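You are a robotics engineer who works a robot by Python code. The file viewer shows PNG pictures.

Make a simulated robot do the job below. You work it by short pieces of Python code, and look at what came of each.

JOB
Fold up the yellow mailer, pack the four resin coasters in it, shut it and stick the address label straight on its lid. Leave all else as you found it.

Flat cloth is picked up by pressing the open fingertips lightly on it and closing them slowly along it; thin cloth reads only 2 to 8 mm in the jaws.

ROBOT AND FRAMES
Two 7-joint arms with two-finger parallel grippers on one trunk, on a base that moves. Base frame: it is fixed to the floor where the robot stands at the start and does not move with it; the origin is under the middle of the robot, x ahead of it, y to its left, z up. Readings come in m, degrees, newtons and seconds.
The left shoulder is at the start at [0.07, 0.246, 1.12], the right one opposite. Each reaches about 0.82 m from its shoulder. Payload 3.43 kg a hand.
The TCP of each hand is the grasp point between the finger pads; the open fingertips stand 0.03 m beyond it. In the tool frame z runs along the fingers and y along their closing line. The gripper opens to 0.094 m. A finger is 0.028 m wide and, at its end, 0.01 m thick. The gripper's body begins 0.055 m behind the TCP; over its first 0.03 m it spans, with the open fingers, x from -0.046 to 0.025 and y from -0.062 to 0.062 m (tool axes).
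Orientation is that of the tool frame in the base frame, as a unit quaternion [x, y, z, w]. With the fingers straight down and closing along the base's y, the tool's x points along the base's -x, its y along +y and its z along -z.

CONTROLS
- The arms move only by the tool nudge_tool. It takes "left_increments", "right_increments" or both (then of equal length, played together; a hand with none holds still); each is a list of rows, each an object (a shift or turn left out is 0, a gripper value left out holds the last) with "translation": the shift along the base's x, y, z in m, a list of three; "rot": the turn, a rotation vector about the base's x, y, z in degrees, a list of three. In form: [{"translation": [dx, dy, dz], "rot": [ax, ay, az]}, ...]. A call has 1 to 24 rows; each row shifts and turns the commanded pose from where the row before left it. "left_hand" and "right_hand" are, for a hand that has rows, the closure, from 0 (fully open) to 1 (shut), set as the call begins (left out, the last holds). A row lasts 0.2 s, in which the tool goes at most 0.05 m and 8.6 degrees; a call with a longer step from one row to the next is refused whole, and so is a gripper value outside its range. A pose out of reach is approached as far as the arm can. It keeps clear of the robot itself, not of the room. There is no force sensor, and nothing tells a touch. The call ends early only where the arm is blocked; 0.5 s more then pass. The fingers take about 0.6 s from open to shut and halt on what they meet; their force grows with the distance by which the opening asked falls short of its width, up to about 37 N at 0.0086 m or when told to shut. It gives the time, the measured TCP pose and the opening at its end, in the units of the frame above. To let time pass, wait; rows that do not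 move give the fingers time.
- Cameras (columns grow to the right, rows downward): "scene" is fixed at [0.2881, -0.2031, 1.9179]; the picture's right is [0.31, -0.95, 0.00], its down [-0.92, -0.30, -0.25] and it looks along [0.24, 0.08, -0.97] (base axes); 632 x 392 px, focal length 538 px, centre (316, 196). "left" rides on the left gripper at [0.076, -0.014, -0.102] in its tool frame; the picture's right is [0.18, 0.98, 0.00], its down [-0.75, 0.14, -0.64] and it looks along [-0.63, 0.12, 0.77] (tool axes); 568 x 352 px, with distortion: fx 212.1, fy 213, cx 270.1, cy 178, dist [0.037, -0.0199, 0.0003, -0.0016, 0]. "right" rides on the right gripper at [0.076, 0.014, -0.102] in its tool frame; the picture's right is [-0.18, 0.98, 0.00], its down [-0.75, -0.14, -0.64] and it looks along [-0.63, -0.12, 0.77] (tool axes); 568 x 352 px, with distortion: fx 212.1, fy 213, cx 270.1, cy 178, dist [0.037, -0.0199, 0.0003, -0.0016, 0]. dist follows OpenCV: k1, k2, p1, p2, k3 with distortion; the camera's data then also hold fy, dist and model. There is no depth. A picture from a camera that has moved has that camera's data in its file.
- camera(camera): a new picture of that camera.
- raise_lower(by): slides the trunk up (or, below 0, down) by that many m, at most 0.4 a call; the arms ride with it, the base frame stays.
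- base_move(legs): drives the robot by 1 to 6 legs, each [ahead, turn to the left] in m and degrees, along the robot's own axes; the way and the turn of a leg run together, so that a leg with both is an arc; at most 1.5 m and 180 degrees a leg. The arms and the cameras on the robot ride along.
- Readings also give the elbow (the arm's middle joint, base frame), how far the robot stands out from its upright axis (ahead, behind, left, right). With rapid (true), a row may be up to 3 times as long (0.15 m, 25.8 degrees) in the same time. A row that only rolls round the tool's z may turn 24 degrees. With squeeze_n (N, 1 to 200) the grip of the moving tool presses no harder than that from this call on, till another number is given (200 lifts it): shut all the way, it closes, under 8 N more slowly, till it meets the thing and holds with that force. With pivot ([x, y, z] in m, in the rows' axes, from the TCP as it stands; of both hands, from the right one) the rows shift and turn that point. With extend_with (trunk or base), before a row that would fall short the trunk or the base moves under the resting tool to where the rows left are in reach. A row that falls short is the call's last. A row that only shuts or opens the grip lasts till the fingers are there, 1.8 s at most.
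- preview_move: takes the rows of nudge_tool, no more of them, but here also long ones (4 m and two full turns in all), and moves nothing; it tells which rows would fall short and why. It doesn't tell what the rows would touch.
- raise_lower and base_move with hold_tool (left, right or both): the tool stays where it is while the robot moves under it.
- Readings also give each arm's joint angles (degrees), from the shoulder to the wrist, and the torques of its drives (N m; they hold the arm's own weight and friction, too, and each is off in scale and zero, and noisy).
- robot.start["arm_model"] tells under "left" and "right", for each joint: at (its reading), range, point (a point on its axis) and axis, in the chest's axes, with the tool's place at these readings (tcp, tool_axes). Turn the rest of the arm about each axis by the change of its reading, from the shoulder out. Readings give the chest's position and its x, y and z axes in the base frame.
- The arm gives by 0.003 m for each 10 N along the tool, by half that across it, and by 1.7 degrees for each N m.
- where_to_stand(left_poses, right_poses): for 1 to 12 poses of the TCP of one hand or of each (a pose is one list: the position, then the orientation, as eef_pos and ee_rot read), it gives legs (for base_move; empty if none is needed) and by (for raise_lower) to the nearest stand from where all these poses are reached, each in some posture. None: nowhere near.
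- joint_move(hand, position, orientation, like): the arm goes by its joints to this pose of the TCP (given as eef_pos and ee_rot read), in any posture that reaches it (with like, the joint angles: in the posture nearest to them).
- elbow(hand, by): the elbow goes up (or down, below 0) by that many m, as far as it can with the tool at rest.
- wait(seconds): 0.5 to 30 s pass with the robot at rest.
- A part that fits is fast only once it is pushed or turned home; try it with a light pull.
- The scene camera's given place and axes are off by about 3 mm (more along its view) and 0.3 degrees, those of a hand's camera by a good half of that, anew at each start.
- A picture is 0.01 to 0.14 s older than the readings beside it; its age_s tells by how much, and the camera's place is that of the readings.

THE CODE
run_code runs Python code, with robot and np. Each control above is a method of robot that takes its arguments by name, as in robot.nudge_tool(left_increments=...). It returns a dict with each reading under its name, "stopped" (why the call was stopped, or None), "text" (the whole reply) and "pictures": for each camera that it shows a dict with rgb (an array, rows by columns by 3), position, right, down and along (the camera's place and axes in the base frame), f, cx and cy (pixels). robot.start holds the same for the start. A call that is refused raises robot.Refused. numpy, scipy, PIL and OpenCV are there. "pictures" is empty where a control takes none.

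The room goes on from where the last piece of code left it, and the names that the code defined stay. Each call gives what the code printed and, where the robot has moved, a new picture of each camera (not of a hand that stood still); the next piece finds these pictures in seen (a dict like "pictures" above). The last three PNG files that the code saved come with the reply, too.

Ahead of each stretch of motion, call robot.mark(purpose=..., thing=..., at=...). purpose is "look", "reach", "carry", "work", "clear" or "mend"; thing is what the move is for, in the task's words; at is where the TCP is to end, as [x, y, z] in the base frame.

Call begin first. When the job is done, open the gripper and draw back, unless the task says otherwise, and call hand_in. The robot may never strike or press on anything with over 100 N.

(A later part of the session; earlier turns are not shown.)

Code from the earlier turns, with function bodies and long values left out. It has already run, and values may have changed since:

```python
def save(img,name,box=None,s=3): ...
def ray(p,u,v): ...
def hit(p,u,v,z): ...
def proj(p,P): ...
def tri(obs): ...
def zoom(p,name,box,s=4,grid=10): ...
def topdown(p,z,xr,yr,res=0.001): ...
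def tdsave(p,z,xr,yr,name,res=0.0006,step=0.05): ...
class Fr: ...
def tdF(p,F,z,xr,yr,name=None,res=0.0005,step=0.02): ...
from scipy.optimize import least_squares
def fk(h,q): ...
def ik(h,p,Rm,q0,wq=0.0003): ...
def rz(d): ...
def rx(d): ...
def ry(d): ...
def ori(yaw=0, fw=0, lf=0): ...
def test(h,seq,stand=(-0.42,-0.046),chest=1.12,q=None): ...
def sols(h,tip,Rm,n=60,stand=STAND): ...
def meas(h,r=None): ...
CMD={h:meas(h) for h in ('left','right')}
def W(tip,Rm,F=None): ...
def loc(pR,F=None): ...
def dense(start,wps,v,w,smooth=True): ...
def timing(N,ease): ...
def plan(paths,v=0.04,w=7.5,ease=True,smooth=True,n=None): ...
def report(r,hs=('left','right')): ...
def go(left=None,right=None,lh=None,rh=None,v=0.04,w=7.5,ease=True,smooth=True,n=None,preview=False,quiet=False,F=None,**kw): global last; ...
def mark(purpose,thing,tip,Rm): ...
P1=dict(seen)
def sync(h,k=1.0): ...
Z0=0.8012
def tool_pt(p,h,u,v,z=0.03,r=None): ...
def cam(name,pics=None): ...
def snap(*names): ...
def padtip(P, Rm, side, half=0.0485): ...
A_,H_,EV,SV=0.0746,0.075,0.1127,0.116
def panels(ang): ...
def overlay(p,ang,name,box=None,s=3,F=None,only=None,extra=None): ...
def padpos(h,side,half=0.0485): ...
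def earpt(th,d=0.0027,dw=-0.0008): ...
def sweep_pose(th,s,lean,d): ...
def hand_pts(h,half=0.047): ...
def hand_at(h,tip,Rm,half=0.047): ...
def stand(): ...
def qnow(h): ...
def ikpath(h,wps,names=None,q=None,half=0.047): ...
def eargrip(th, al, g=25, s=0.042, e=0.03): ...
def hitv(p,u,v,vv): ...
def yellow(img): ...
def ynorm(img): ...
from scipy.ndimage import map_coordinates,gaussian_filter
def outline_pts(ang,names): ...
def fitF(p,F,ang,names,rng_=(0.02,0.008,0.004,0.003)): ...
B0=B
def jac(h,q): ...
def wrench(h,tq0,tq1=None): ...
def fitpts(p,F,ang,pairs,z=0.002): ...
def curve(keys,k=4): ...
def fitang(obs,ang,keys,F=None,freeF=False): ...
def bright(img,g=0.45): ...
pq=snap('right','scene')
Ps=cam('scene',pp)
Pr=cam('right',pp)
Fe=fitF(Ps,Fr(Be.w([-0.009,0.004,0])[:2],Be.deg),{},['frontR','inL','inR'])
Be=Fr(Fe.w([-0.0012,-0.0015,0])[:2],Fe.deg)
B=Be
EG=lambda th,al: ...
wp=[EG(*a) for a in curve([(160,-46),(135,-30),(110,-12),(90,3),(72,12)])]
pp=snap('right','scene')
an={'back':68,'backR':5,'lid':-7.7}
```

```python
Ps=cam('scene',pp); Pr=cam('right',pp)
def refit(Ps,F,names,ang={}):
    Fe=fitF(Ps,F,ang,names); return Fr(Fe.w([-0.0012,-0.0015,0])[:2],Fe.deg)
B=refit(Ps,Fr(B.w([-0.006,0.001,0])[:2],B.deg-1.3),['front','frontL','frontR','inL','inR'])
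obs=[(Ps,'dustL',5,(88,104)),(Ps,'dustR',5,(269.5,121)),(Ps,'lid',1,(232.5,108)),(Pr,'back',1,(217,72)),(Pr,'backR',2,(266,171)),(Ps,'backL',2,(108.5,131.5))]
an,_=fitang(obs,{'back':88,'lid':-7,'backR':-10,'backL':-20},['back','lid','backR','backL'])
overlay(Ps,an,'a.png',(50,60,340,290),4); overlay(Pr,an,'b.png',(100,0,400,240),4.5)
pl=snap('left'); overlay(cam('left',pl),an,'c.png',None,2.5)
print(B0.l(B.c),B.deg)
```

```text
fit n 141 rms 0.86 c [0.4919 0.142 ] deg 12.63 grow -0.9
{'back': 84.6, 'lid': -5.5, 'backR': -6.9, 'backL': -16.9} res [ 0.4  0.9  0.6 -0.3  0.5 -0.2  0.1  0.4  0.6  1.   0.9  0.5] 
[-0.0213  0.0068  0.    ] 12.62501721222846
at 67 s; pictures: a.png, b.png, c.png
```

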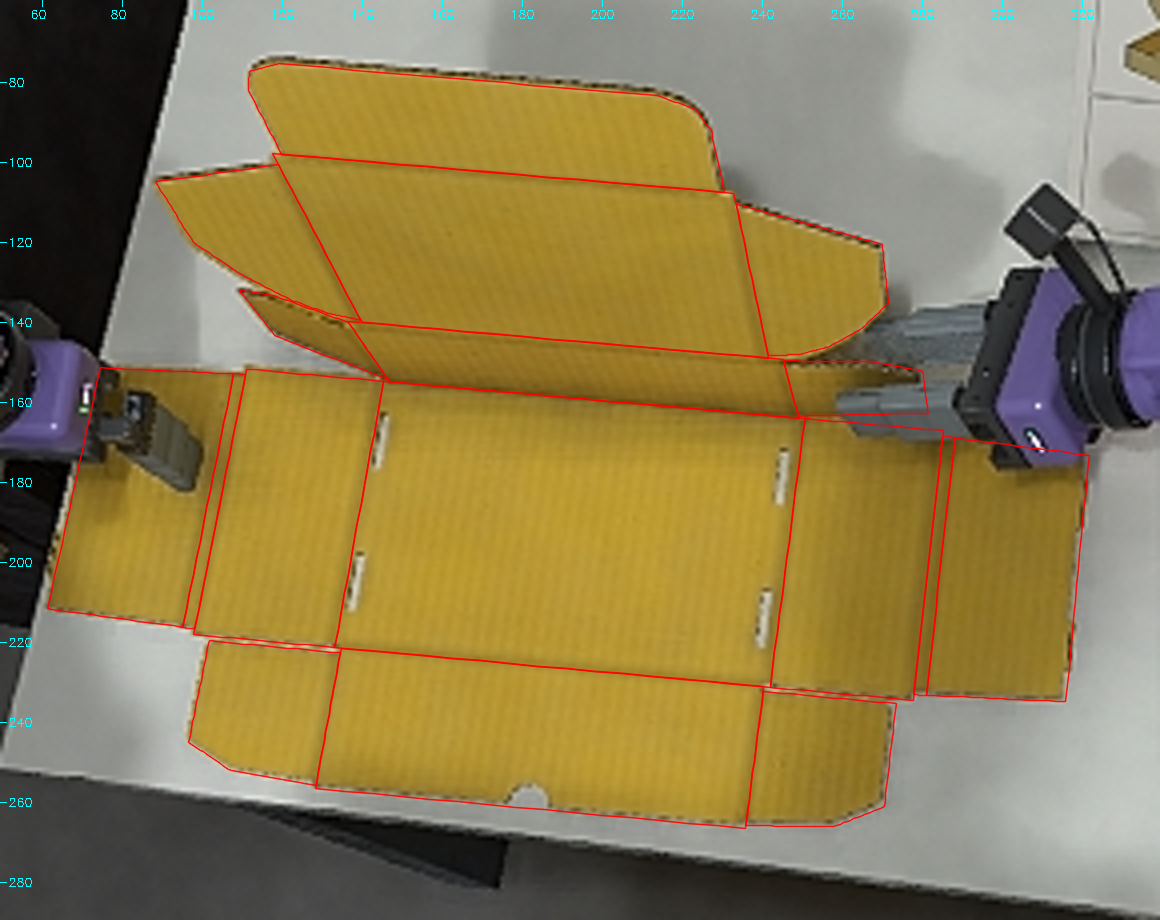

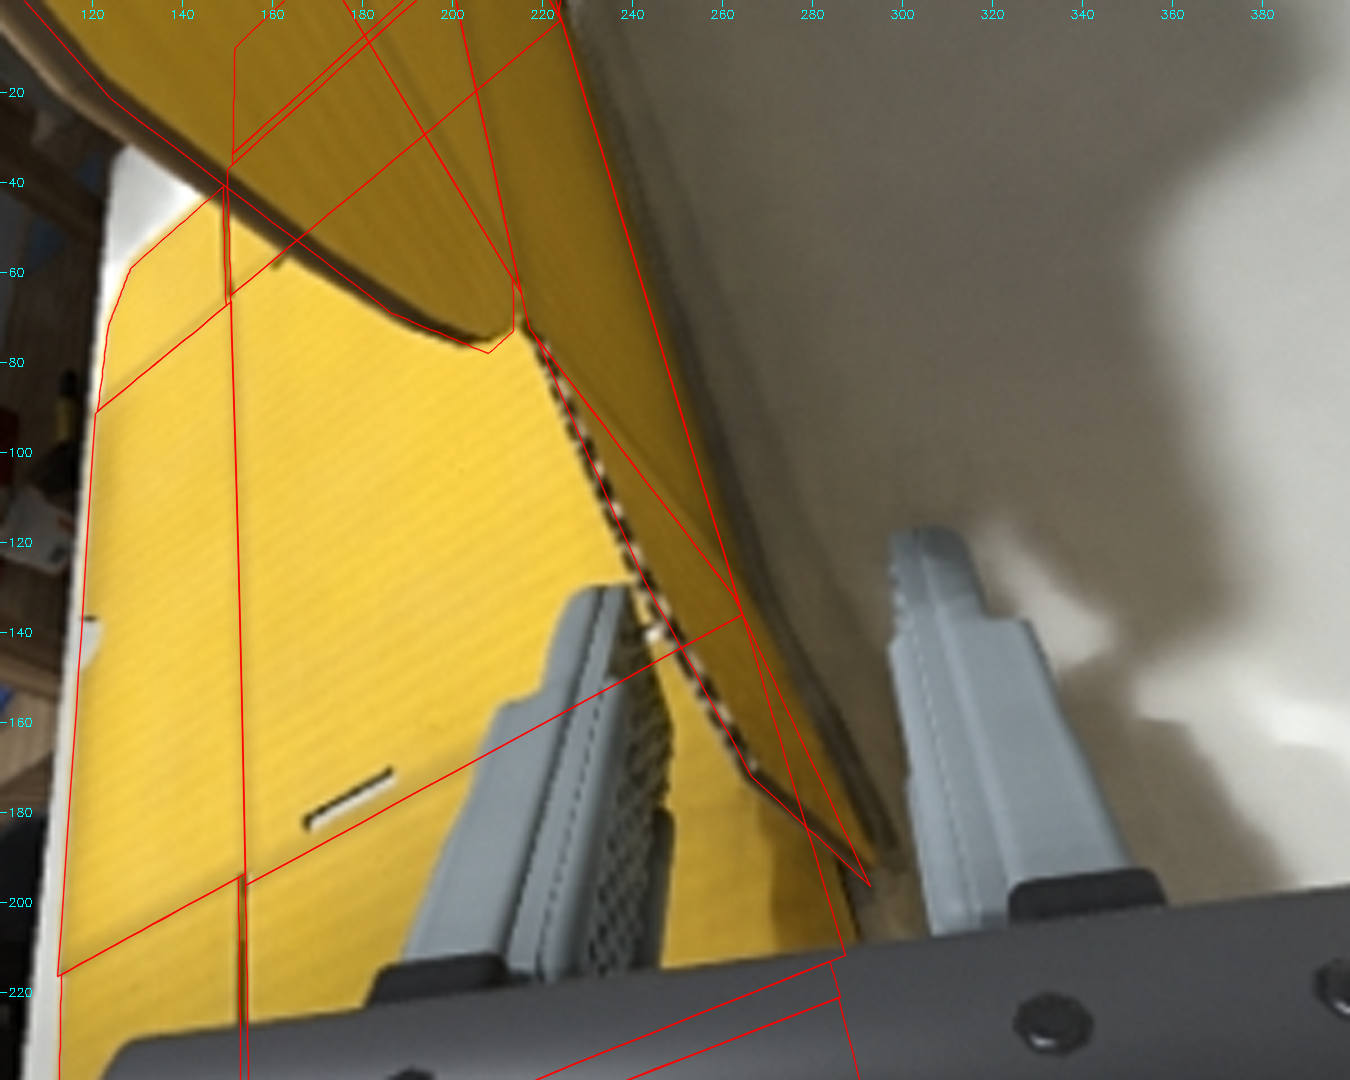

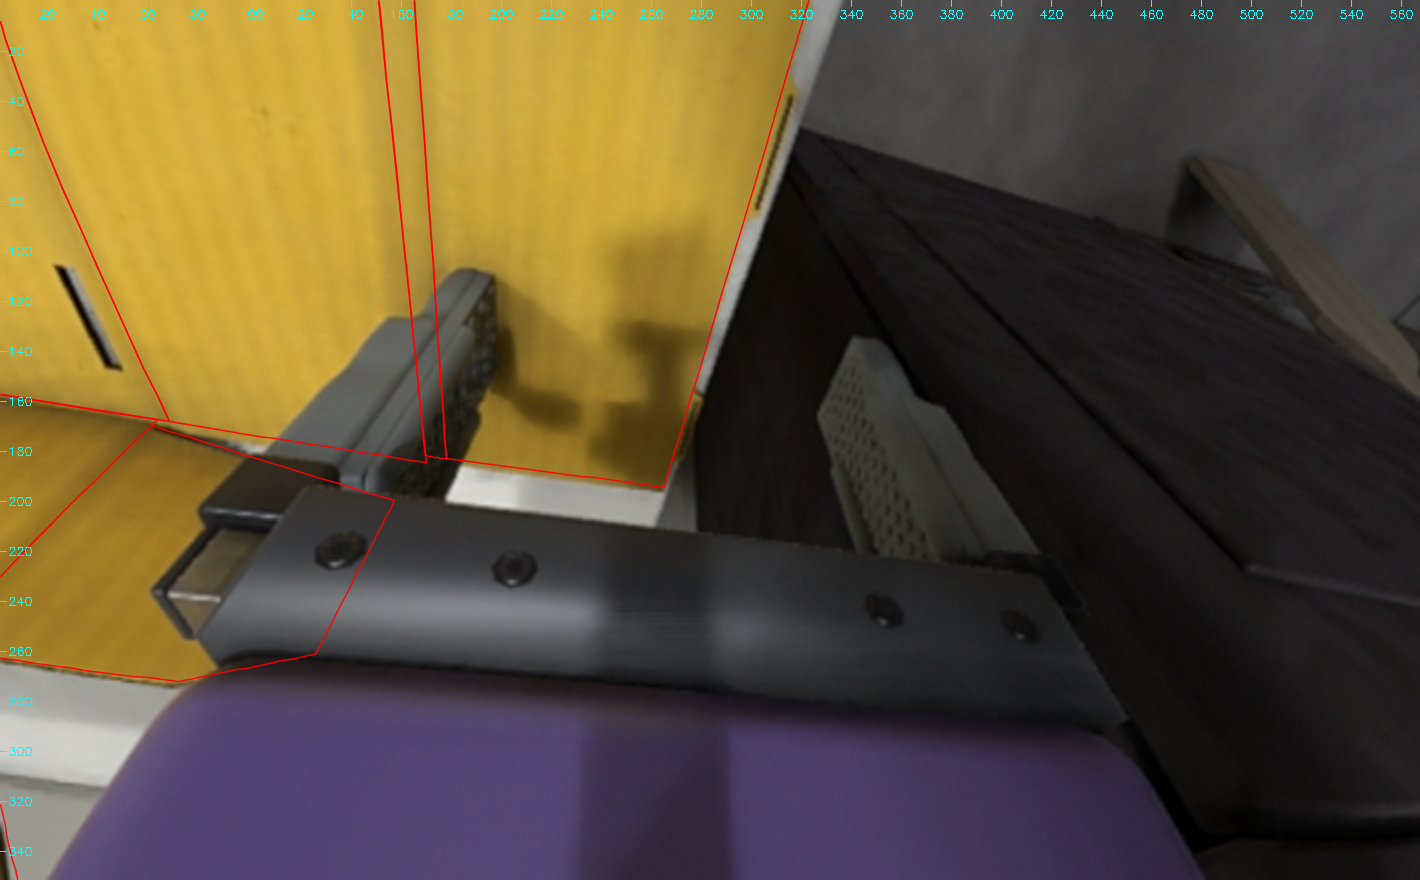

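```python
HOLD=ori(0,-3)
lt=loc(CMD['left'])[0]
lw=[(lt+[0,-0.008,0.016],ori(0,-1)),((0.023,0.18,0.024),ori(0,-2)),((0.025,0.104,0.016),HOLD),((0.025,0.10,-0.004),HOLD)]
mark('reach','yellow mailer floor',*lw[-1])
r=go(left=lw,v=0.03)
HG=0.0205
def earpush(al,th=88):
    ah=min(al,90) if al<70 else (70+(al-70)*0.5 if al<110 else 90)
    g=np.interp(al,[0,30,90],[25,28,50]); r_=np.interp(al,[0,60,150],[0.036,0.044,0.052]); h=np.interp(al,[0,40,90],[0.045,0.036,0.026])
    Rm=eargrip(th,ah,g=g)[1]
    Pc,Re=eargrip(th,al,g=g,s=h,e=r_)
    Pc=Pc+0.001*Re[:,1]      # outer face of the ear
    return Pc-0.014*Rm[:,0]-HG*Rm[:,1],Rm
als=[0,20,40,60,80,100,120,135,150]
print(loc(CMD['right'])[0],earpush(-5)[0],earpush(0)[1][:,1])
q=ikpath('right',[earpush(a) for a in als],als,half=0.019)
def mind(a,b):
    from scipy.spatial import cKDTree
    return cKDTree(a).query(b)[0].min()
LH=hand_at('left',*loc(CMD['left']))
def panel_pts(an,names,step=0.004):
    out=[]
    for n,P in panels(an).items():
        if n in names:
            c=P.mean(0)
            for i in range(len(P)):
                a,b=P[i],P[(i+1)%len(P)]
                for t in np.linspace(0,1,max(2,int(np.linalg.norm(b-a)/step))):
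                    e=a+(b-a)*t; out+=list(np.linspace(e,c,max(2,int(np.linalg.norm(e-c)/0.006))))
    return np.array(out)
lidp=panel_pts({'back':90,'lid':-5.5},['lid','dustR','back','tuck'])
print([(a,round(mind(LH,hand_at('right',*earpush(a),0.019)),3),round(mind(lidp,hand_at('right',*earpush(a),0.019)),3)) for a in als])
```

```text
left tip [ 20.8 102.2   2.4] meas-cmd [-4.2  2.2  6.4] rot [0.  0.1 0.2] open 0.0939 q [138.   0.  15. 117. -24. -26.  48.] tq [7.68, -0.18, 2.5, -1.21, 0.12, -0.09, -0.07]
[ 0.0891 -0.1486  0.035 ] [ 0.06   -0.1562  0.0338] [ 0.9994  0.     -0.0349]
0 [  61.   58.   95.   96.  129.   58. -106.] err 0.0 elbow [-0.21 -0.53  0.24] wrist [ 0.059 -0.354  0.127] low [ 0.085 -0.161  0.02 ]
20 [ 62.  68.  89. 115. 125.  25. -76.] err 0.0 elbow [-0.25 -0.55  0.25] wrist [-0.022 -0.333  0.132] low [ 0.067 -0.164  0.017]
40 [108.  56.  36. 130. 164. -21. -68.] err 0.0 elbow [-0.19 -0.53  0.35] wrist [-0.087 -0.281  0.146] low [ 0.046 -0.162  0.014]
60 [142. -23.   9. 134. 164. -55.  38.] err 0.277 elbow [-0.17 -0.18  0.51] wrist [-0.123 -0.208  0.168] low [ 0.026 -0.152  0.013]
80 [149. -23.  19. 131. 164. -29.  43.] err 0.448 elbow [-0.19 -0.17  0.53] wrist [-0.126 -0.144  0.186] low [ 0.013 -0.135  0.012]
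100 [151. -23.  24. 127. 164. -14.  47.] err 0.555 elbow [-0.2  -0.17  0.53] wrist [-0.119 -0.098  0.193] low [ 0.007 -0.116  0.011]
120 [150. -23.  25. 123. 164.  -8.  49.] err 0.658 elbow [-0.2  -0.17  0.53] wrist [-0.114 -0.068  0.193] low [ 0.01  -0.087  0.011]
135 [149. -23.  26. 121. 164.  -6.  48.] err 0.674 elbow [-0.2  -0.17  0.53] wrist [-0.107 -0.057  0.193] low [ 0.017 -0.076  0.011]
150 [147. -23.  26. 118. 164.  -5.  47.] err 0.683 elbow [-0.19 -0.17  0.52] wrist [-0.098 -0.048  0.193] low [ 0.027 -0.067  0.011]
[(0, np.float64(0.184), np.float64(0.036)), (20, np.float64(0.167), np.float64(0.038)), (40, np.float64(0.148), np.float64(0.041)), (60, np.float64(0.128), np.float64(0.043)), (80, np.float64(0.098), np.float64(0.045)), (100, np.float64(0.067), np.float64(0.045)), (120, np.float64(0.045), np.float64(0.042)), (135, np.float64(0.033), np.float64(0.036)), (150, np.float64(0.024), np.float64(0.026))]
at 69 s; pictures: scene, left
```

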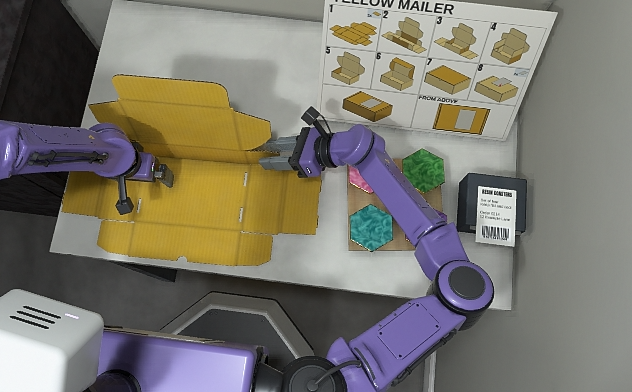

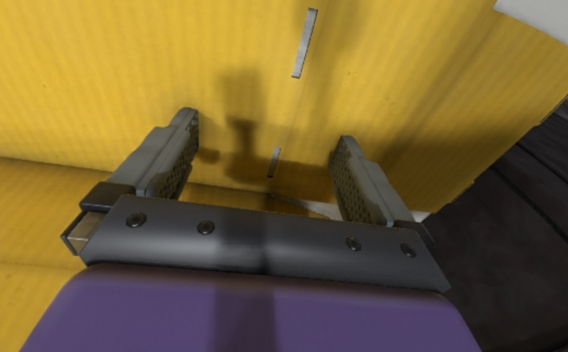

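```python
def earpush(al,th=88):
    ah=al if al<60 else (60+(al-60)*0.5 if al<120 else 90)
    g=np.interp(al,[-10,10,35,70],[25,36,54,60]); r_=np.interp(al,[0,60,150],[0.034,0.042,0.052]); h=np.interp(al,[0,40,90],[0.045,0.034,0.024])
    Rm=eargrip(th,ah,g=g)[1]
    Pc,Re=eargrip(th,al,g=g,s=h,e=r_)
    Pc=Pc+0.001*Re[:,1]
    return Pc-0.014*Rm[:,0]-HG*Rm[:,1],Rm
als=[0,10,20,30,40,50,60,80,100,120,135,150]
q=ikpath('right',[earpush(a) for a in als],als,half=0.019)
print([(a,round(mind(LH,hand_at('right',*earpush(a),0.019)),3),round(mind(lidp,hand_at('right',*earpush(a),0.019)),3)) for a in als])
go(right=[earpush(a) for a in np.arange(0,151,5)],preview=True,w=7.8,v=0.02)
```

```text
0 [ 66.  58.  92.  98. 123.  57. -98.] err 0.0 elbow [-0.2  -0.53  0.25] wrist [ 0.06  -0.343  0.146] low [ 0.085 -0.161  0.022]
10 [ 69.  63.  88. 109. 113.  43. -75.] err 0.0 elbow [-0.22 -0.54  0.26] wrist [ 0.023 -0.327  0.163] low [ 0.076 -0.165  0.021]
20 [ 74.  64.  84. 118.  88.  39. -40.] err 0.0 elbow [-0.22 -0.54  0.27] wrist [-0.008 -0.3    0.184] low [ 0.065 -0.168  0.02 ]
30 [ 76.  62.  84. 124.  63.  46. -11.] err 0.0 elbow [-0.21 -0.54  0.28] wrist [-0.03  -0.267  0.202] low [ 0.054 -0.169  0.021]
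40 [ 76.  59.  84. 127.  47.  56.   8.] err 0.0 elbow [-0.2  -0.53  0.28] wrist [-0.047 -0.236  0.211] low [ 0.043 -0.166  0.02 ]
50 [ 76.  55.  84. 129.  35.  65.  24.] err 0.0 elbow [-0.18 -0.52  0.27] wrist [-0.064 -0.209  0.214] low [ 0.032 -0.161  0.019]
60 [ 76.  50.  84. 130.  27.  75.  36.] err 0.0 elbow [-0.16 -0.5   0.27] wrist [-0.075 -0.181  0.216] low [ 0.023 -0.154  0.018]
80 [ 77.  42.  83. 128.  21.  86.  46.] err 0.0 elbow [-0.14 -0.47  0.26] wrist [-0.083 -0.144  0.216] low [ 0.012 -0.138  0.015]
100 [ 77.  34.  82. 125.  16.  95.  56.] err 0.0 elbow [-0.12 -0.44  0.26] wrist [-0.088 -0.107  0.214] low [ 0.007 -0.118  0.013]
120 [ 78.  26.  82. 119.  14. 104.  63.] err 0.0 elbow [-0.1  -0.4   0.26] wrist [-0.083 -0.069  0.214] low [ 0.008 -0.088  0.013]
135 [ 78.  24.  82. 117.  14. 103.  63.] err 0.0 elbow [-0.09 -0.39  0.26] wrist [-0.076 -0.057  0.214] low [ 0.014 -0.076  0.013]
150 [ 78.  22.  83. 114.  15. 103.  62.] err 0.0 elbow [-0.09 -0.38  0.26] wrist [-0.067 -0.048  0.214] low [ 0.024 -0.067  0.013]
[(0, np.float64(0.182), np.float64(0.034)), (10, np.float64(0.174), np.float64(0.029)), (20, np.float64(0.166), np.float64(0.02)), (30, np.float64(0.156), np.float64(0.019)), (40, np.float64(0.147), np.float64(0.022)), (50, np.float64(0.137), np.float64(0.026)), (60, np.float64(0.121), np.float64(0.029)), (80, np.float64(0.095), np.float64(0.034)), (100, np.float64(0.069), np.float64(0.038)), (120, np.float64(0.045), np.float64(0.036)), (135, np.float64(0.034), np.float64(0.03)), (150, np.float64(0.024), np.float64(0.021))]
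18 rows; every row is in reach
at 69 s; pictures: scene
```

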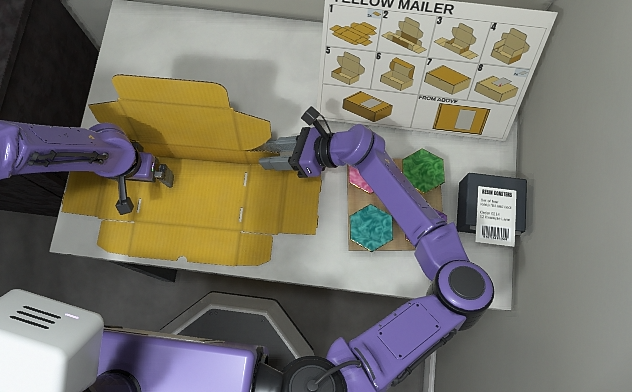

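```python
mark('work','yellow mailer right back ear',*earpush(145))
r=go(right=[earpush(a) for a in np.arange(0,146,5)],w=7.5,v=0.016); report(r,['left'])
pp=snap('right','scene','left')
an={'back':84,'backR':145,'lid':-5.5,'backL':-17}
overlay(cam('scene',pp),an,'a.png',(50,60,340,290),4); overlay(cam('right',pp),an,'b.png',(100,0,460,240),4); overlay(cam('left',pp),an,'c.png',None,2.5)
```

```text
right tip [ 31.8 -50.4  18.3] meas-cmd [-1.   0.3 -1.1] rot [-0.1 -0.1 -0.1] open 0.0376 q [ 82.  22.  79. 115.  18.  99.  66.] tq [12.91, -0.02, 8.93, 1.24, -0.61, -0.28, 0.03]
left tip [ 20.8 102.1   2.3] meas-cmd [-4.2  2.1  6.3] rot [-0.1  0.1  0.2] open 0.0939 q [138.   0.  15. 117. -24. -25.  48.] tq [8.23, 0.15, 2.4, -1.18, 0.12, -0.12, -0.06]
at 74 s; pictures: scene, right, a.png, b.png, c.png
```

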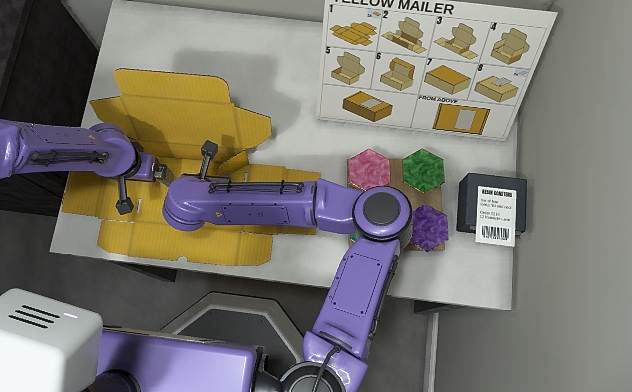

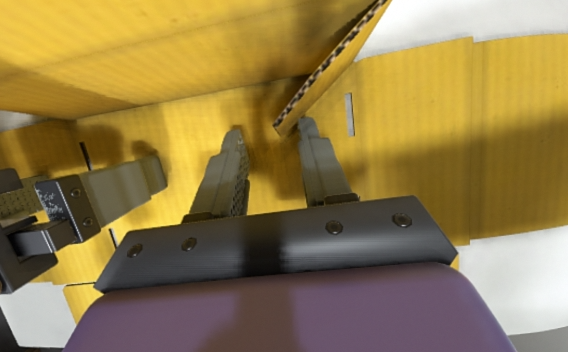

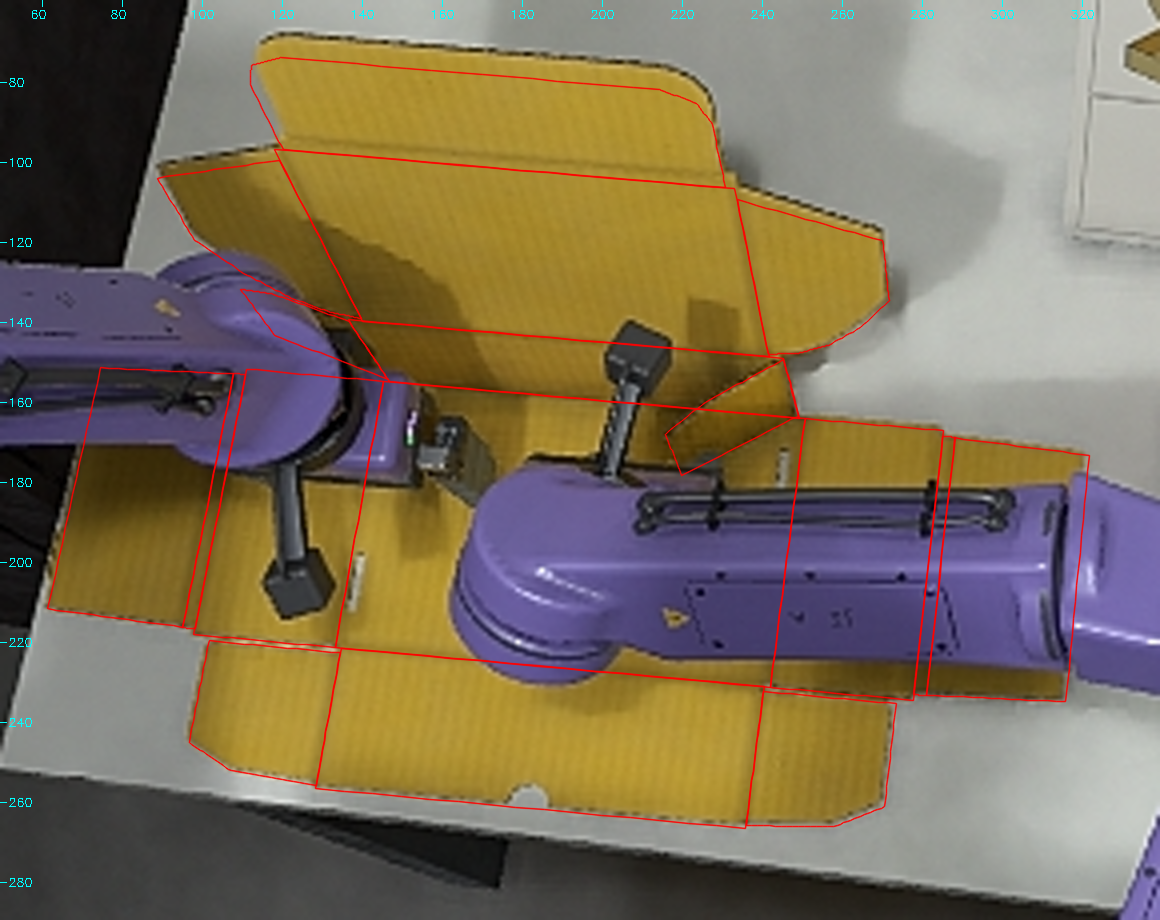

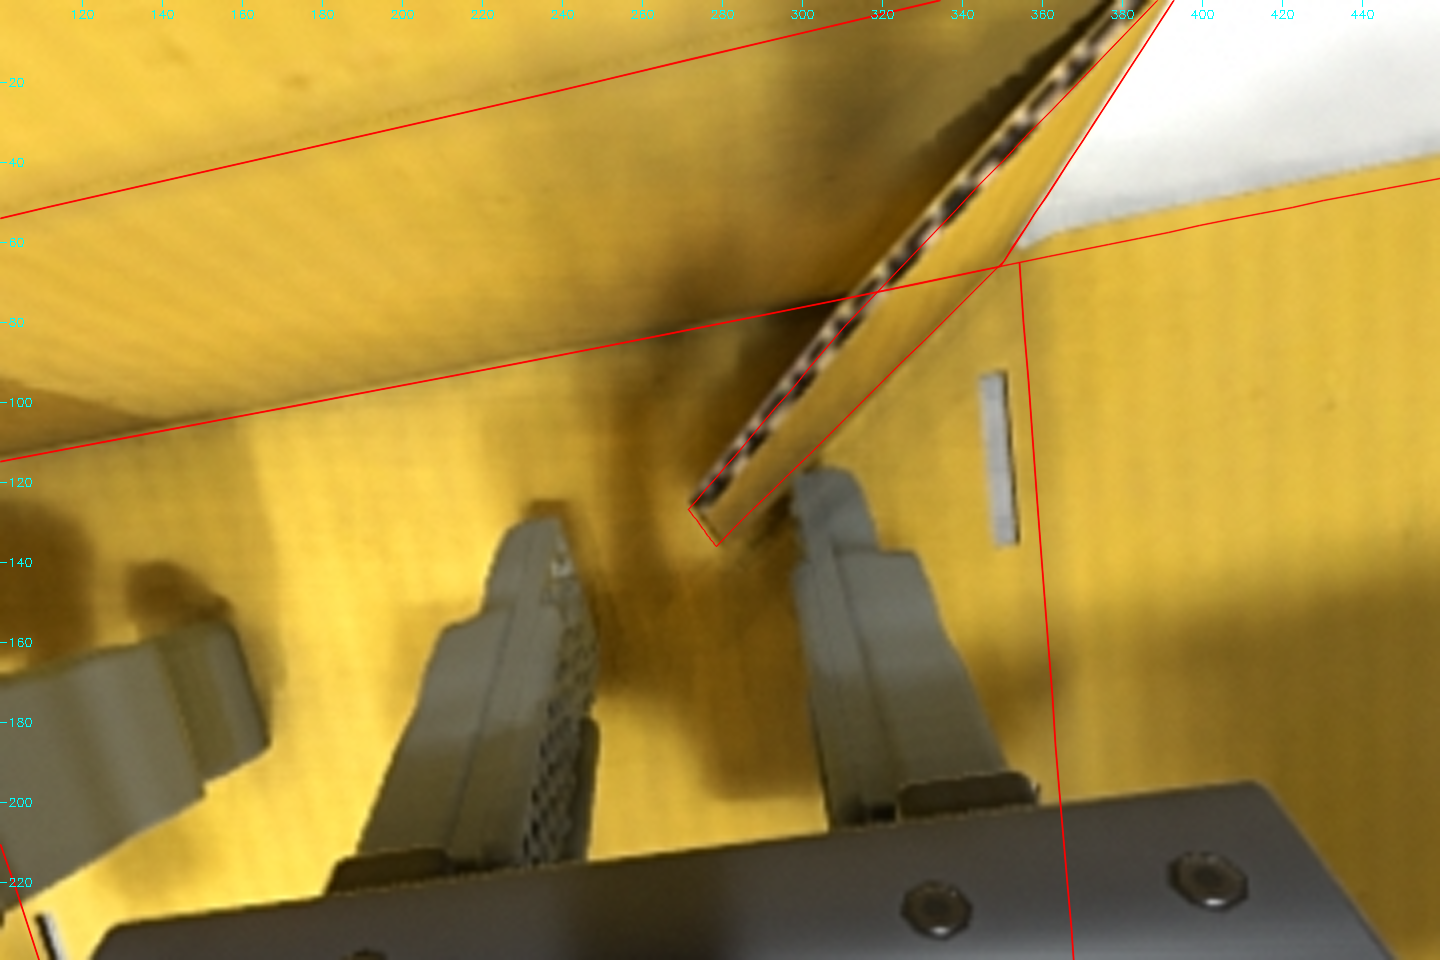

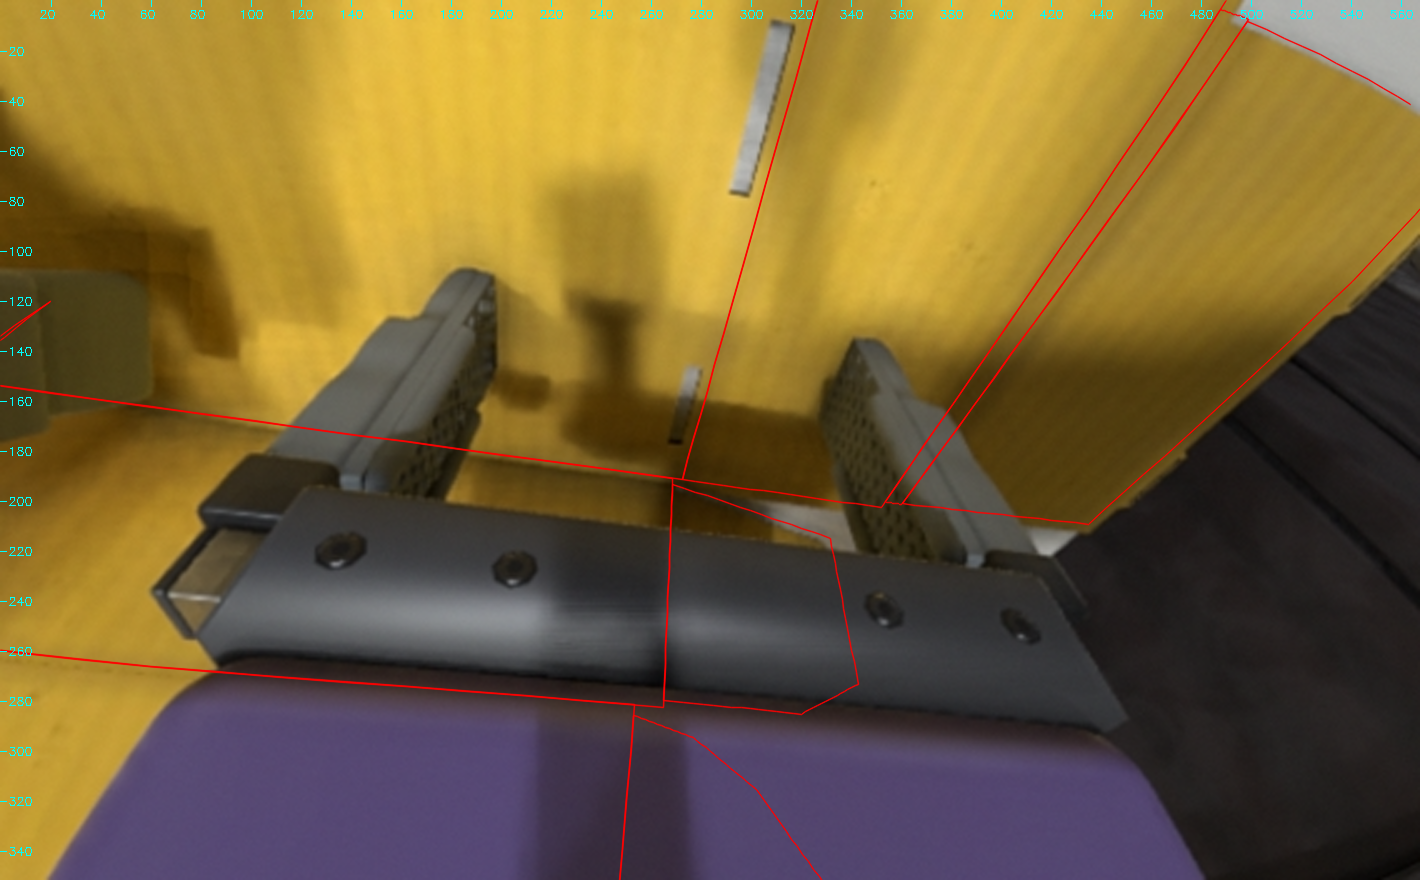

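```python
r=go(right=[earpush(152)],v=0.01,quiet=True)
last=robot.wait(seconds=10)
mark('clear','yellow mailer right back ear',*earpush(65))
r=go(right=[earpush(a) for a in (140,125,110,95,80,65)],v=0.022)
pp=snap('right','scene')
ex={('e%d'%a):panels({'back':84,'backR':a})['backR'] for a in (70,80,90)}
overlay(cam('right',pp),an,'b.png',(100,0,460,240),4,only=list(ex)+['base','back'],extra=ex)
```

```text
right tip [  18.8 -118.4   23.4] meas-cmd [ 1.7  0.6 -1.4] rot [-0.  -0.2  0.1] open 0.0376 q [ 83.  47.  77. 129.  28.  74.  43.] tq [11.44, 0.82, 8.26, 1.47, -0.35, -0.33, 0.08]
at 86 s; pictures: scene, right, b.png
```

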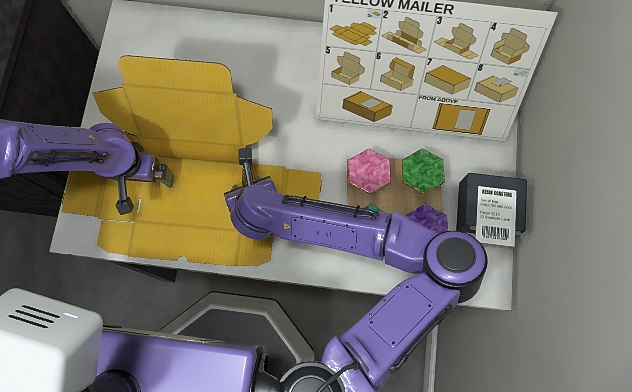

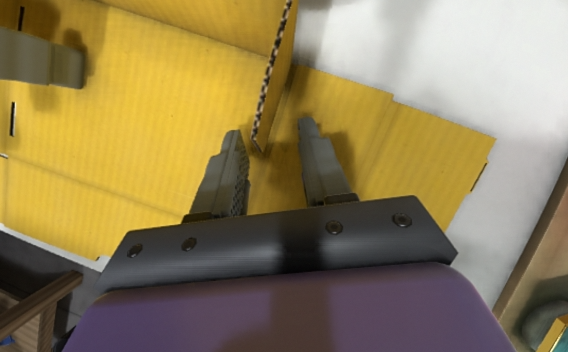

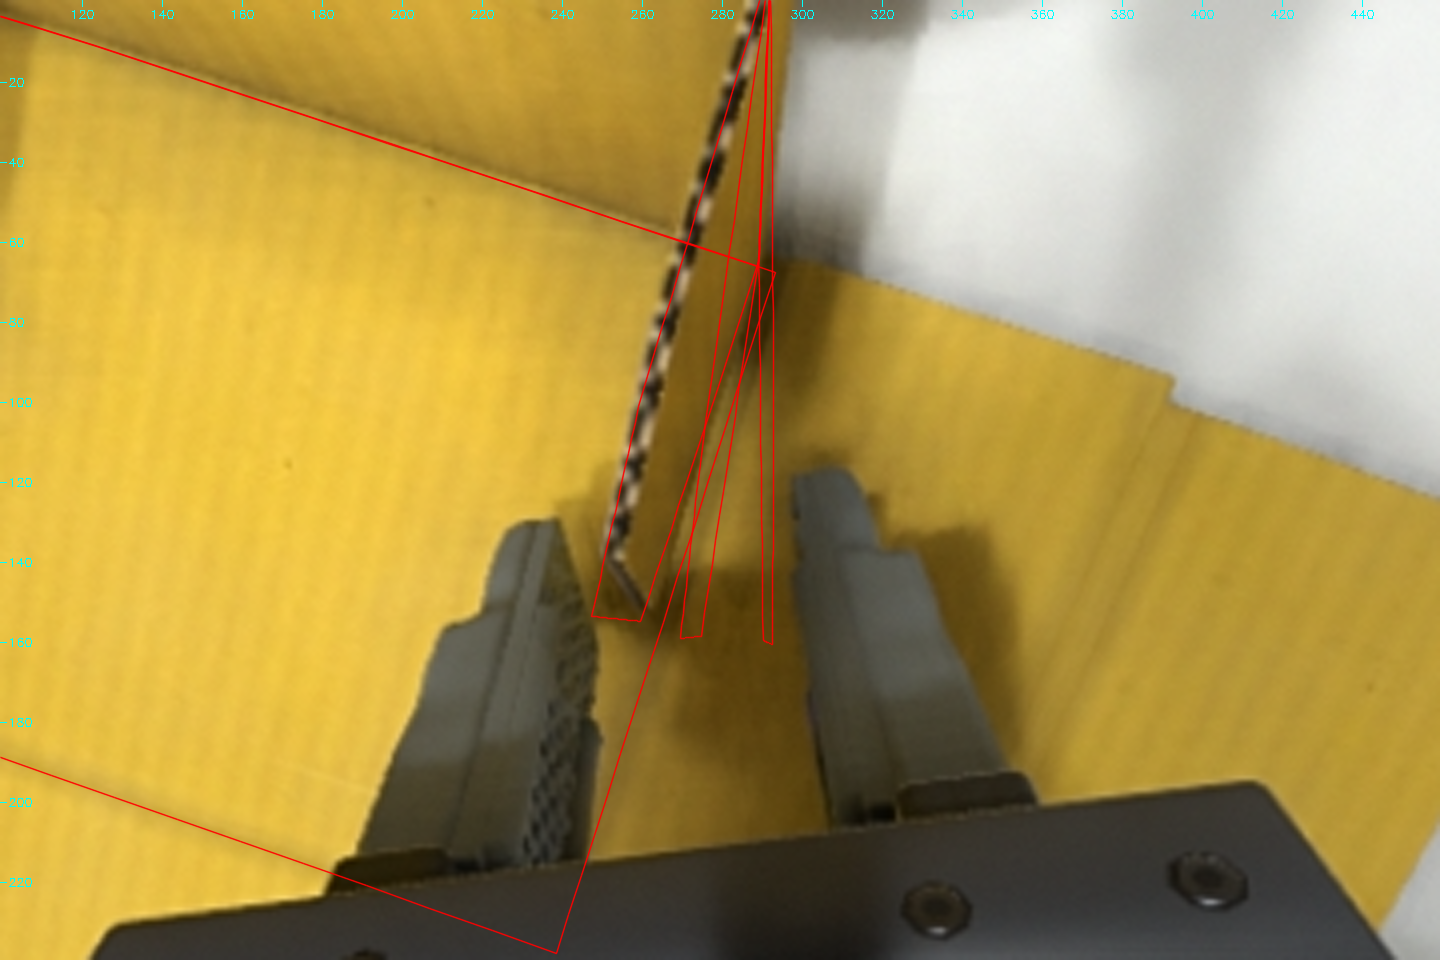

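```python
Ps=cam('scene',pp); Pr=cam('right',pp)
B=refit(Ps,B,['front','frontL','frontR','inL','inR'])
def fit_edges(p,ang,keys,names,F=None,rng_=(0.03,0.012,0.005,0.003)):
    F=F or B; Y=gaussian_filter(ynorm(p['rgb']),0.6); ang=dict(ang)
    for Rg in rng_:
        pts=outline_pts(ang,names); obs=[]
        for i,(q,nn) in enumerate(pts):
            a=proj(p,F.w([q,q+0.002*nn])+[0,0,Z0]); d=a[1]-a[0]
            if np.linalg.norm(d)<0.1: continue
            sc=p['f']/np.linalg.norm(F.w(q)+[0,0,Z0]-p['position']); d/=np.linalg.norm(d)
            ts=np.arange(-(Rg+0.003),Rg+0.003,0.00025)*sc; uv=a[0]+ts[:,None]*d
            if (uv<1).any() or (uv[:,0]>Y.shape[1]-2).any() or (uv[:,1]>Y.shape[0]-2).any(): continue
            y=map_coordinates(Y,[uv[:,1],uv[:,0]],order=1)
            k=[j for j in np.where((y[:-1]>0.45)&(y[1:]<=0.45))[0] if 10<j<len(y)-11 and abs(y[j+10])<0.3 and y[j-10]>0.6]
            if k: j=min(k,key=lambda j:abs(ts[j])); obs.append((i,uv[j],d))
        def f(x):
            a=dict(ang); a.update(zip(keys,x)); P=outline_pts(a,names)
            uv=proj(p,F.w(np.array([P[i][0] for i,_,_ in obs]))+[0,0,Z0])
            return np.array([(u-o)@d for u,(_,o,d) in zip(uv,obs)])
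        s=least_squares(f,[float(ang.get(k,0)) for k in keys],loss='soft_l1',f_scale=0.4); ang.update(zip(keys,s.x))
    print({k:round(float(ang[k]),1) for k in keys},len(obs),np.sqrt(np.mean(s.fun**2)).round(2)); return ang
an=fit_edges(Ps,{'back':78,'lid':-5.5,'backR':89,'backL':-17},['back'],['tuck','dustR','dustL'])
an2,_=fitang([(Pr,'backR',2,(252,138))],an,['back','backR'])
overlay(Ps,an,'a.png',(50,40,340,290),4); overlay(Pr,an,'b.png',(100,0,460,240),4)
```

```text
fit n 117 rms 0.75 c [0.4919 0.1422] deg 12.76 grow -0.9
Traceback (most recent call last):
  File "code47", line 23, in <module>
    an=fit_edges(Ps,{'back':78,'lid':-5.5,'backR':89,'backL':-17},['back'],['tuck','dustR','dustL'])
  File "code47", line 21, in fit_edges
    s=least_squares(f,[float(ang.get(k,0)) for k in keys],loss='soft_l1',f_scale=0.4); ang.update(zip(keys,s.x))
  File "code47", line 19, in f
    uv=proj(p,F.w(np.array([P[i][0] for i,_,_ in obs]))+[0,0,Z0])
                            ~^^^
IndexError: list index out of range
at 86 s; pictures: none, as the robot has not moved
```

```python
def outline_pts(ang,names):
    pl=panels(ang); out=[]
    free={'front':[1],'frontL':[1,2,3],'frontR':[1,2,3],'backL':[1,2,3],'backR':[1,2,3],'tuck':[0,1,2,3,4,5,6],'dustL':[1,2,3,4,5],'dustR':[1,2,3,4,5],'inL':[0,1,2],'inR':[0,1,2]}
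    for n in names:
        P=pl[n]; c=P.mean(0)
        for i in free[n]:
            a,b=P[i],P[(i+1)%len(P)]; Ln=np.linalg.norm(b-a); k=max(1,int(Ln/0.006+0.0137))
            for t in (np.arange(k)+0.5)/k:
                q=a+(b-a)*t; d=(b-a)/Ln; nn=(q-c)-d*((q-c)@d); out.append((q,nn/np.linalg.norm(nn)))
    return out
an=fit_edges(Ps,{'back':78,'lid':-5.5,'backR':89,'backL':-17},['back'],['tuck','dustR','dustL'])
an2,_=fitang([(Pr,'backR',2,(252,138))],an,['back','backR'])
overlay(Ps,an,'a.png',(50,40,340,290),4); overlay(Pr,an,'b.png',(100,0,460,240),4)
```

```text
{'back': 75.6} 97 0.62
{'back': 76.6, 'backR': 88.8} res [ 0. -0.]
at 86 s; pictures: a.png, b.png
```

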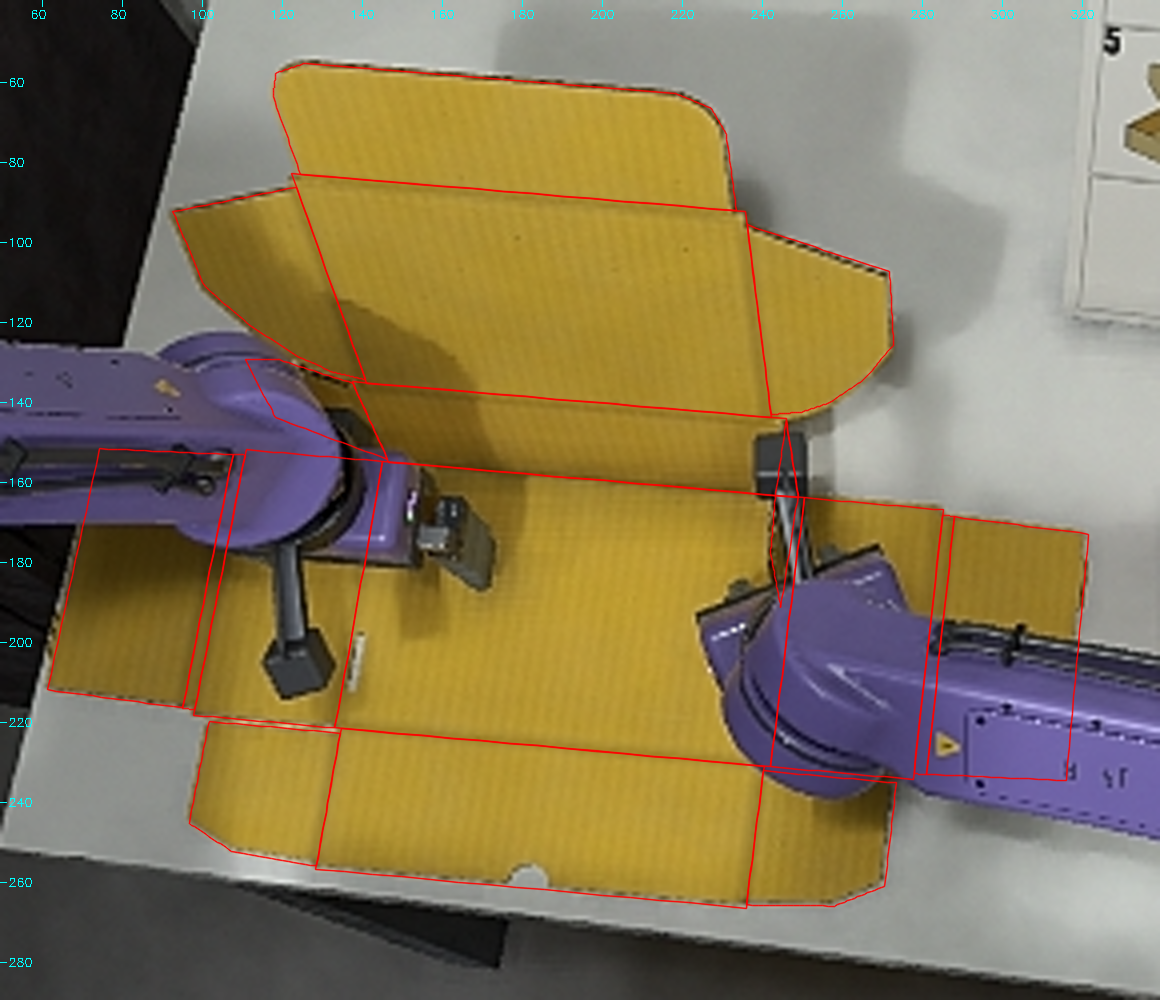

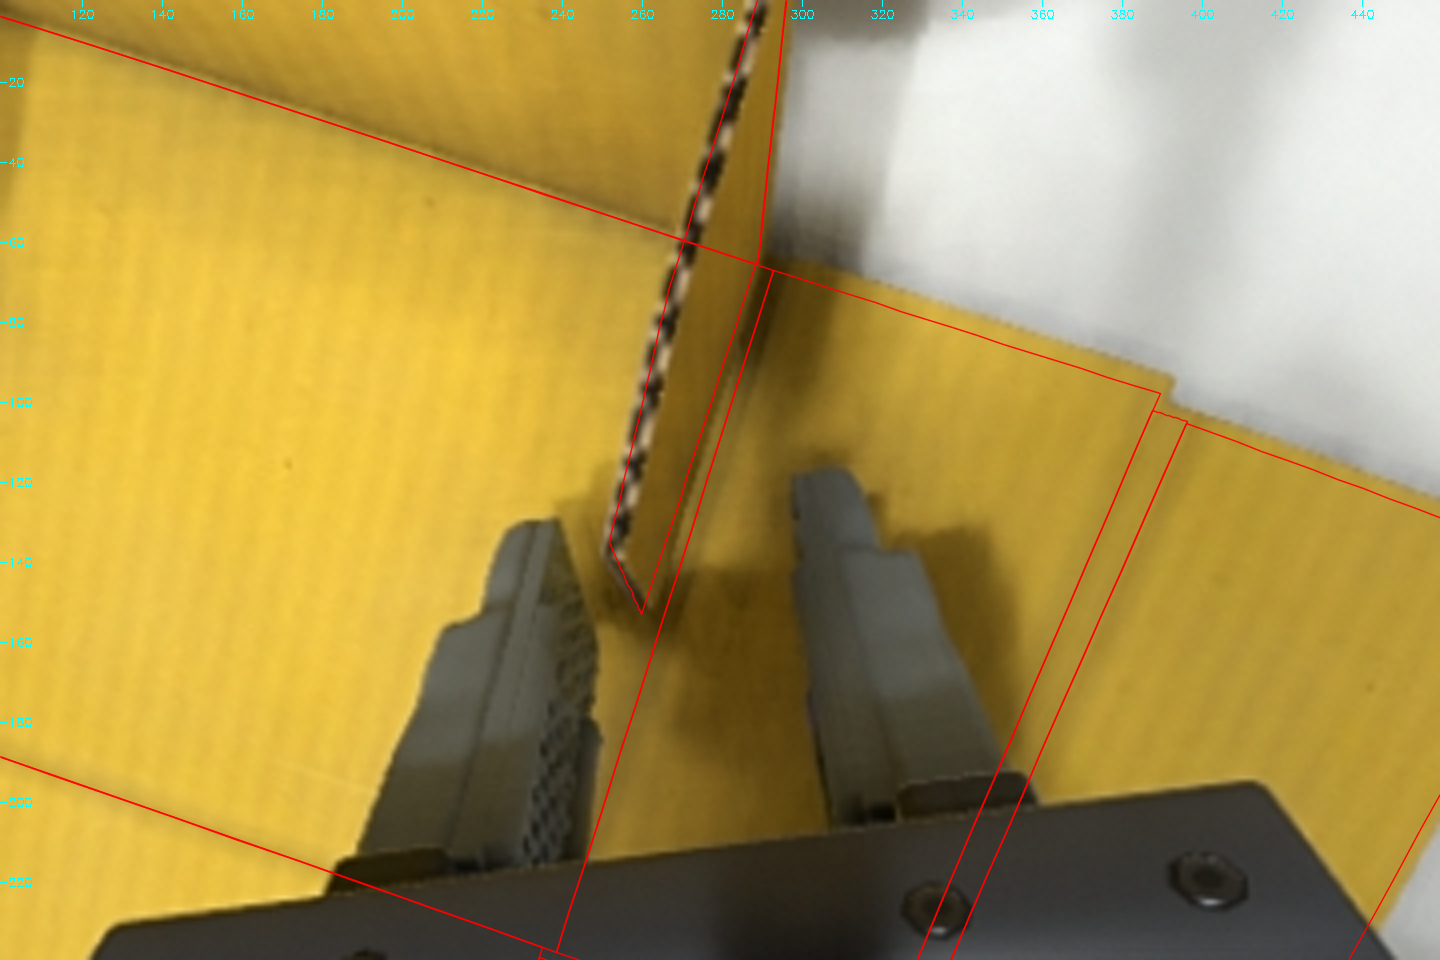

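```python
TE=[hit(cam('scene',P1),*uv,Z0) for uv in [(49,251),(511,309),(112,0)]]
def table_in(F):
    a,b,c=[F.l(p) for p in TE]
    return (lambda v:np.interp(v,[b[1],a[1]],[b[0],a[0]])),(lambda u:np.interp(u,[a[0],c[0]],[a[1],c[1]]))
fu,lv=table_in(B); print('front edge u at v=-0.05',fu(-0.05),'left edge v at u=0',lv(0.0))
du=fu(-0.05)+0.1496-0.010; dv=lv(0.0)-0.2717+0.011; print(du,dv)
Bn=Fr(B.w([du,dv,0])[:2],B.deg)
FW=ori(90,-15); HG=0.0215
hov=padtip((-0.1496-0.008+du,-0.05+dv,0.03),FW,1,HG)
rt,rR=loc(CMD['right'])
rw=[(rt-0.035*rR[:,2]+[-0.008,0.008,0],rR),((-0.08,-0.09,0.07),ori(125,-20)),(hov,FW)]
lt=loc(CMD['left'])[0]
ikpath('right',rw,half=0.02)
go(right=rw,left=[(lt+[du,dv,0],HOLD)],preview=True)
```

```text
front edge u at v=-0.05 -0.1636057937094615 left edge v at u=0 0.27548835065330246
-0.02400579370946148 0.014788350653302463
0 [ 87.  49.  78. 135.  30.  79.  43.] err 0.0 elbow [-0.16 -0.5   0.3 ] wrist [-0.1   -0.171  0.248] low [-0.003 -0.152  0.048]
1 [ 78.  31.  89. 136.  18. 120. 116.] err 0.0 elbow [-0.11 -0.42  0.27] wrist [-0.155 -0.09   0.277] low [-0.111 -0.096  0.059]
2 [ 66.  15.  88. 134.   3. 134. 152.] err 0.0 elbow [-0.1  -0.35  0.2 ] wrist [-0.218 -0.035  0.248] low [-0.19  -0.021  0.028]
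18 rows; every row is in reach
at 86 s; pictures: scene
```

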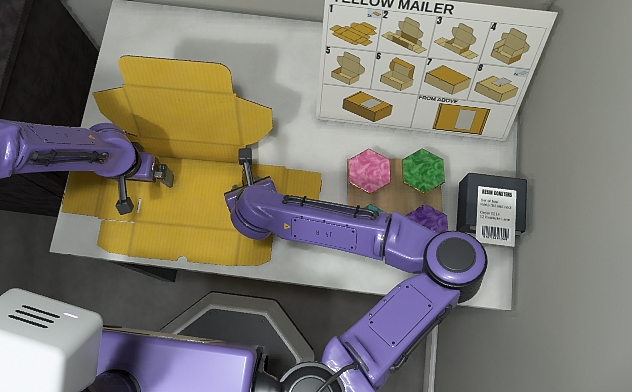

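```python
def frontpush(th,vv=-0.05):
    t=np.radians(th); d=np.array([-np.cos(t),0,np.sin(t)]); nout=np.array([-np.sin(t),0,-np.cos(t)]); Hn=np.array([-A_,vv,0.001])
    lean=np.interp(th,[0,45,90],[15,12,0]); Rm=ori(90,-lean)
    if th<=90:
        s=np.interp(th,[0,45,90],[0.008,0.009,0.019]); dd=np.interp(th,[0,50,90],[0.0035,0.0035,0])
        P=Hn+0.075*d+0.001*nout+s*Rm[:,2]+[dd,0,0]
    else: P=Hn+0.056*d+0.001*nout
    return padtip(P,Rm,1,HG),Rm
Bs=B; B=Bn; ths=[0,20,40,60,90,120,150]
q=ikpath('right',[frontpush(t) for t in ths],ths,q=np.array([66,15,88,134,3,134,152.]),half=0.02)
LH=hand_at('left',lt,HOLD); print([round(mind(LH,hand_at('right',*frontpush(t),0.02)),3) for t in ths]); B=Bs
mark('reach','yellow mailer front wall',hov,FW)
r=go(right=rw,left=[(lt+[du,dv,0],HOLD)],rh=0.575)
pp=snap('right','scene','left'); Ps=cam('scene',pp)
an=dict(an); an['backR']=88
B=refit(Ps,Bn,['front','frontL','frontR','inL','inR'])
print(Bn.l(B.c),B.deg)
an=fit_edges(Ps,an,['back'],['tuck','dustR','dustL'])
overlay(Ps,an,'a.png',(40,40,340,300),4); overlay(cam('right',pp),an,'b.png',(60,0,500,240),3.4)
fu,lv=table_in(B); print(fu(-0.05),lv(0))
```

```text
0 [ 61.  17.  85. 130.   0. 128. 152.] err 0.0 elbow [-0.09 -0.37  0.18] wrist [-0.18 -0.05  0.21] low [-0.152 -0.064 -0.01 ]
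20 [ 64.  17.  89. 131.   4. 131. 150.] err 0.0 elbow [-0.08 -0.37  0.19] wrist [-0.171 -0.05   0.236] low [-0.148 -0.05   0.015]
40 [ 66.  17.  93. 130.   9. 132. 147.] err 0.0 elbow [-0.08 -0.37  0.21] wrist [-0.153 -0.05   0.259] low [-0.136 -0.036  0.038]
60 [ 66.  18.  98. 126.  15. 132. 142.] err 0.0 elbow [-0.08 -0.38  0.21] wrist [-0.118 -0.05   0.274] low [-0.117 -0.036  0.052]
90 [ 65.  18. 103. 116.  23. 131. 133.] err 0.0 elbow [-0.08 -0.38  0.21] wrist [-0.054 -0.05   0.277] low [-0.074 -0.036  0.057]
120 [ 65.  18. 103. 111.  23. 128. 130.] err 0.0 elbow [-0.08 -0.38  0.21] wrist [-0.026 -0.05   0.27 ] low [-0.046 -0.036  0.05 ]
150 [ 64.  18. 103. 106.  23. 125. 128.] err 0.0 elbow [-0.08 -0.37  0.2 ] wrist [-0.005 -0.05   0.25 ] low [-0.025 -0.036  0.03 ]
[np.float64(0.073), np.float64(0.072), np.float64(0.072), np.float64(0.064), np.float64(0.051), np.float64(0.044), np.float64(0.035)]
left tip [  2.4 113.1   3.3] meas-cmd [ 1.3 -1.4  7.3] rot [-0.1  0.   0.1] open 0.0941 q [140.   0.  14. 122. -25. -21.  47.] tq [5.41, -0.43, -0.58, 1.49, -0.03, -1.28, -0.02]
right tip [-160.9  -36.    34.9] meas-cmd [-0.1 -0.7 -0.6] rot [ 0.2 -0.1  0.1] open 0.0395 q [ 67.  15.  87. 134.   4. 134. 153.] tq [9.78, -2.09, 7.09, 2.5, -0.2, 0.0, 0.01]
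fit n 67 rms 1.64 c [0.4747 0.1476] deg 13.61 grow -0.5
[ 0.0085 -0.0057  0.    ] 13.61341592779064
{'back': 75.0} 95 0.54
-0.1486212716418965 0.2671005626845926
at 91 s; pictures: scene, right, left, a.png, b.png
```

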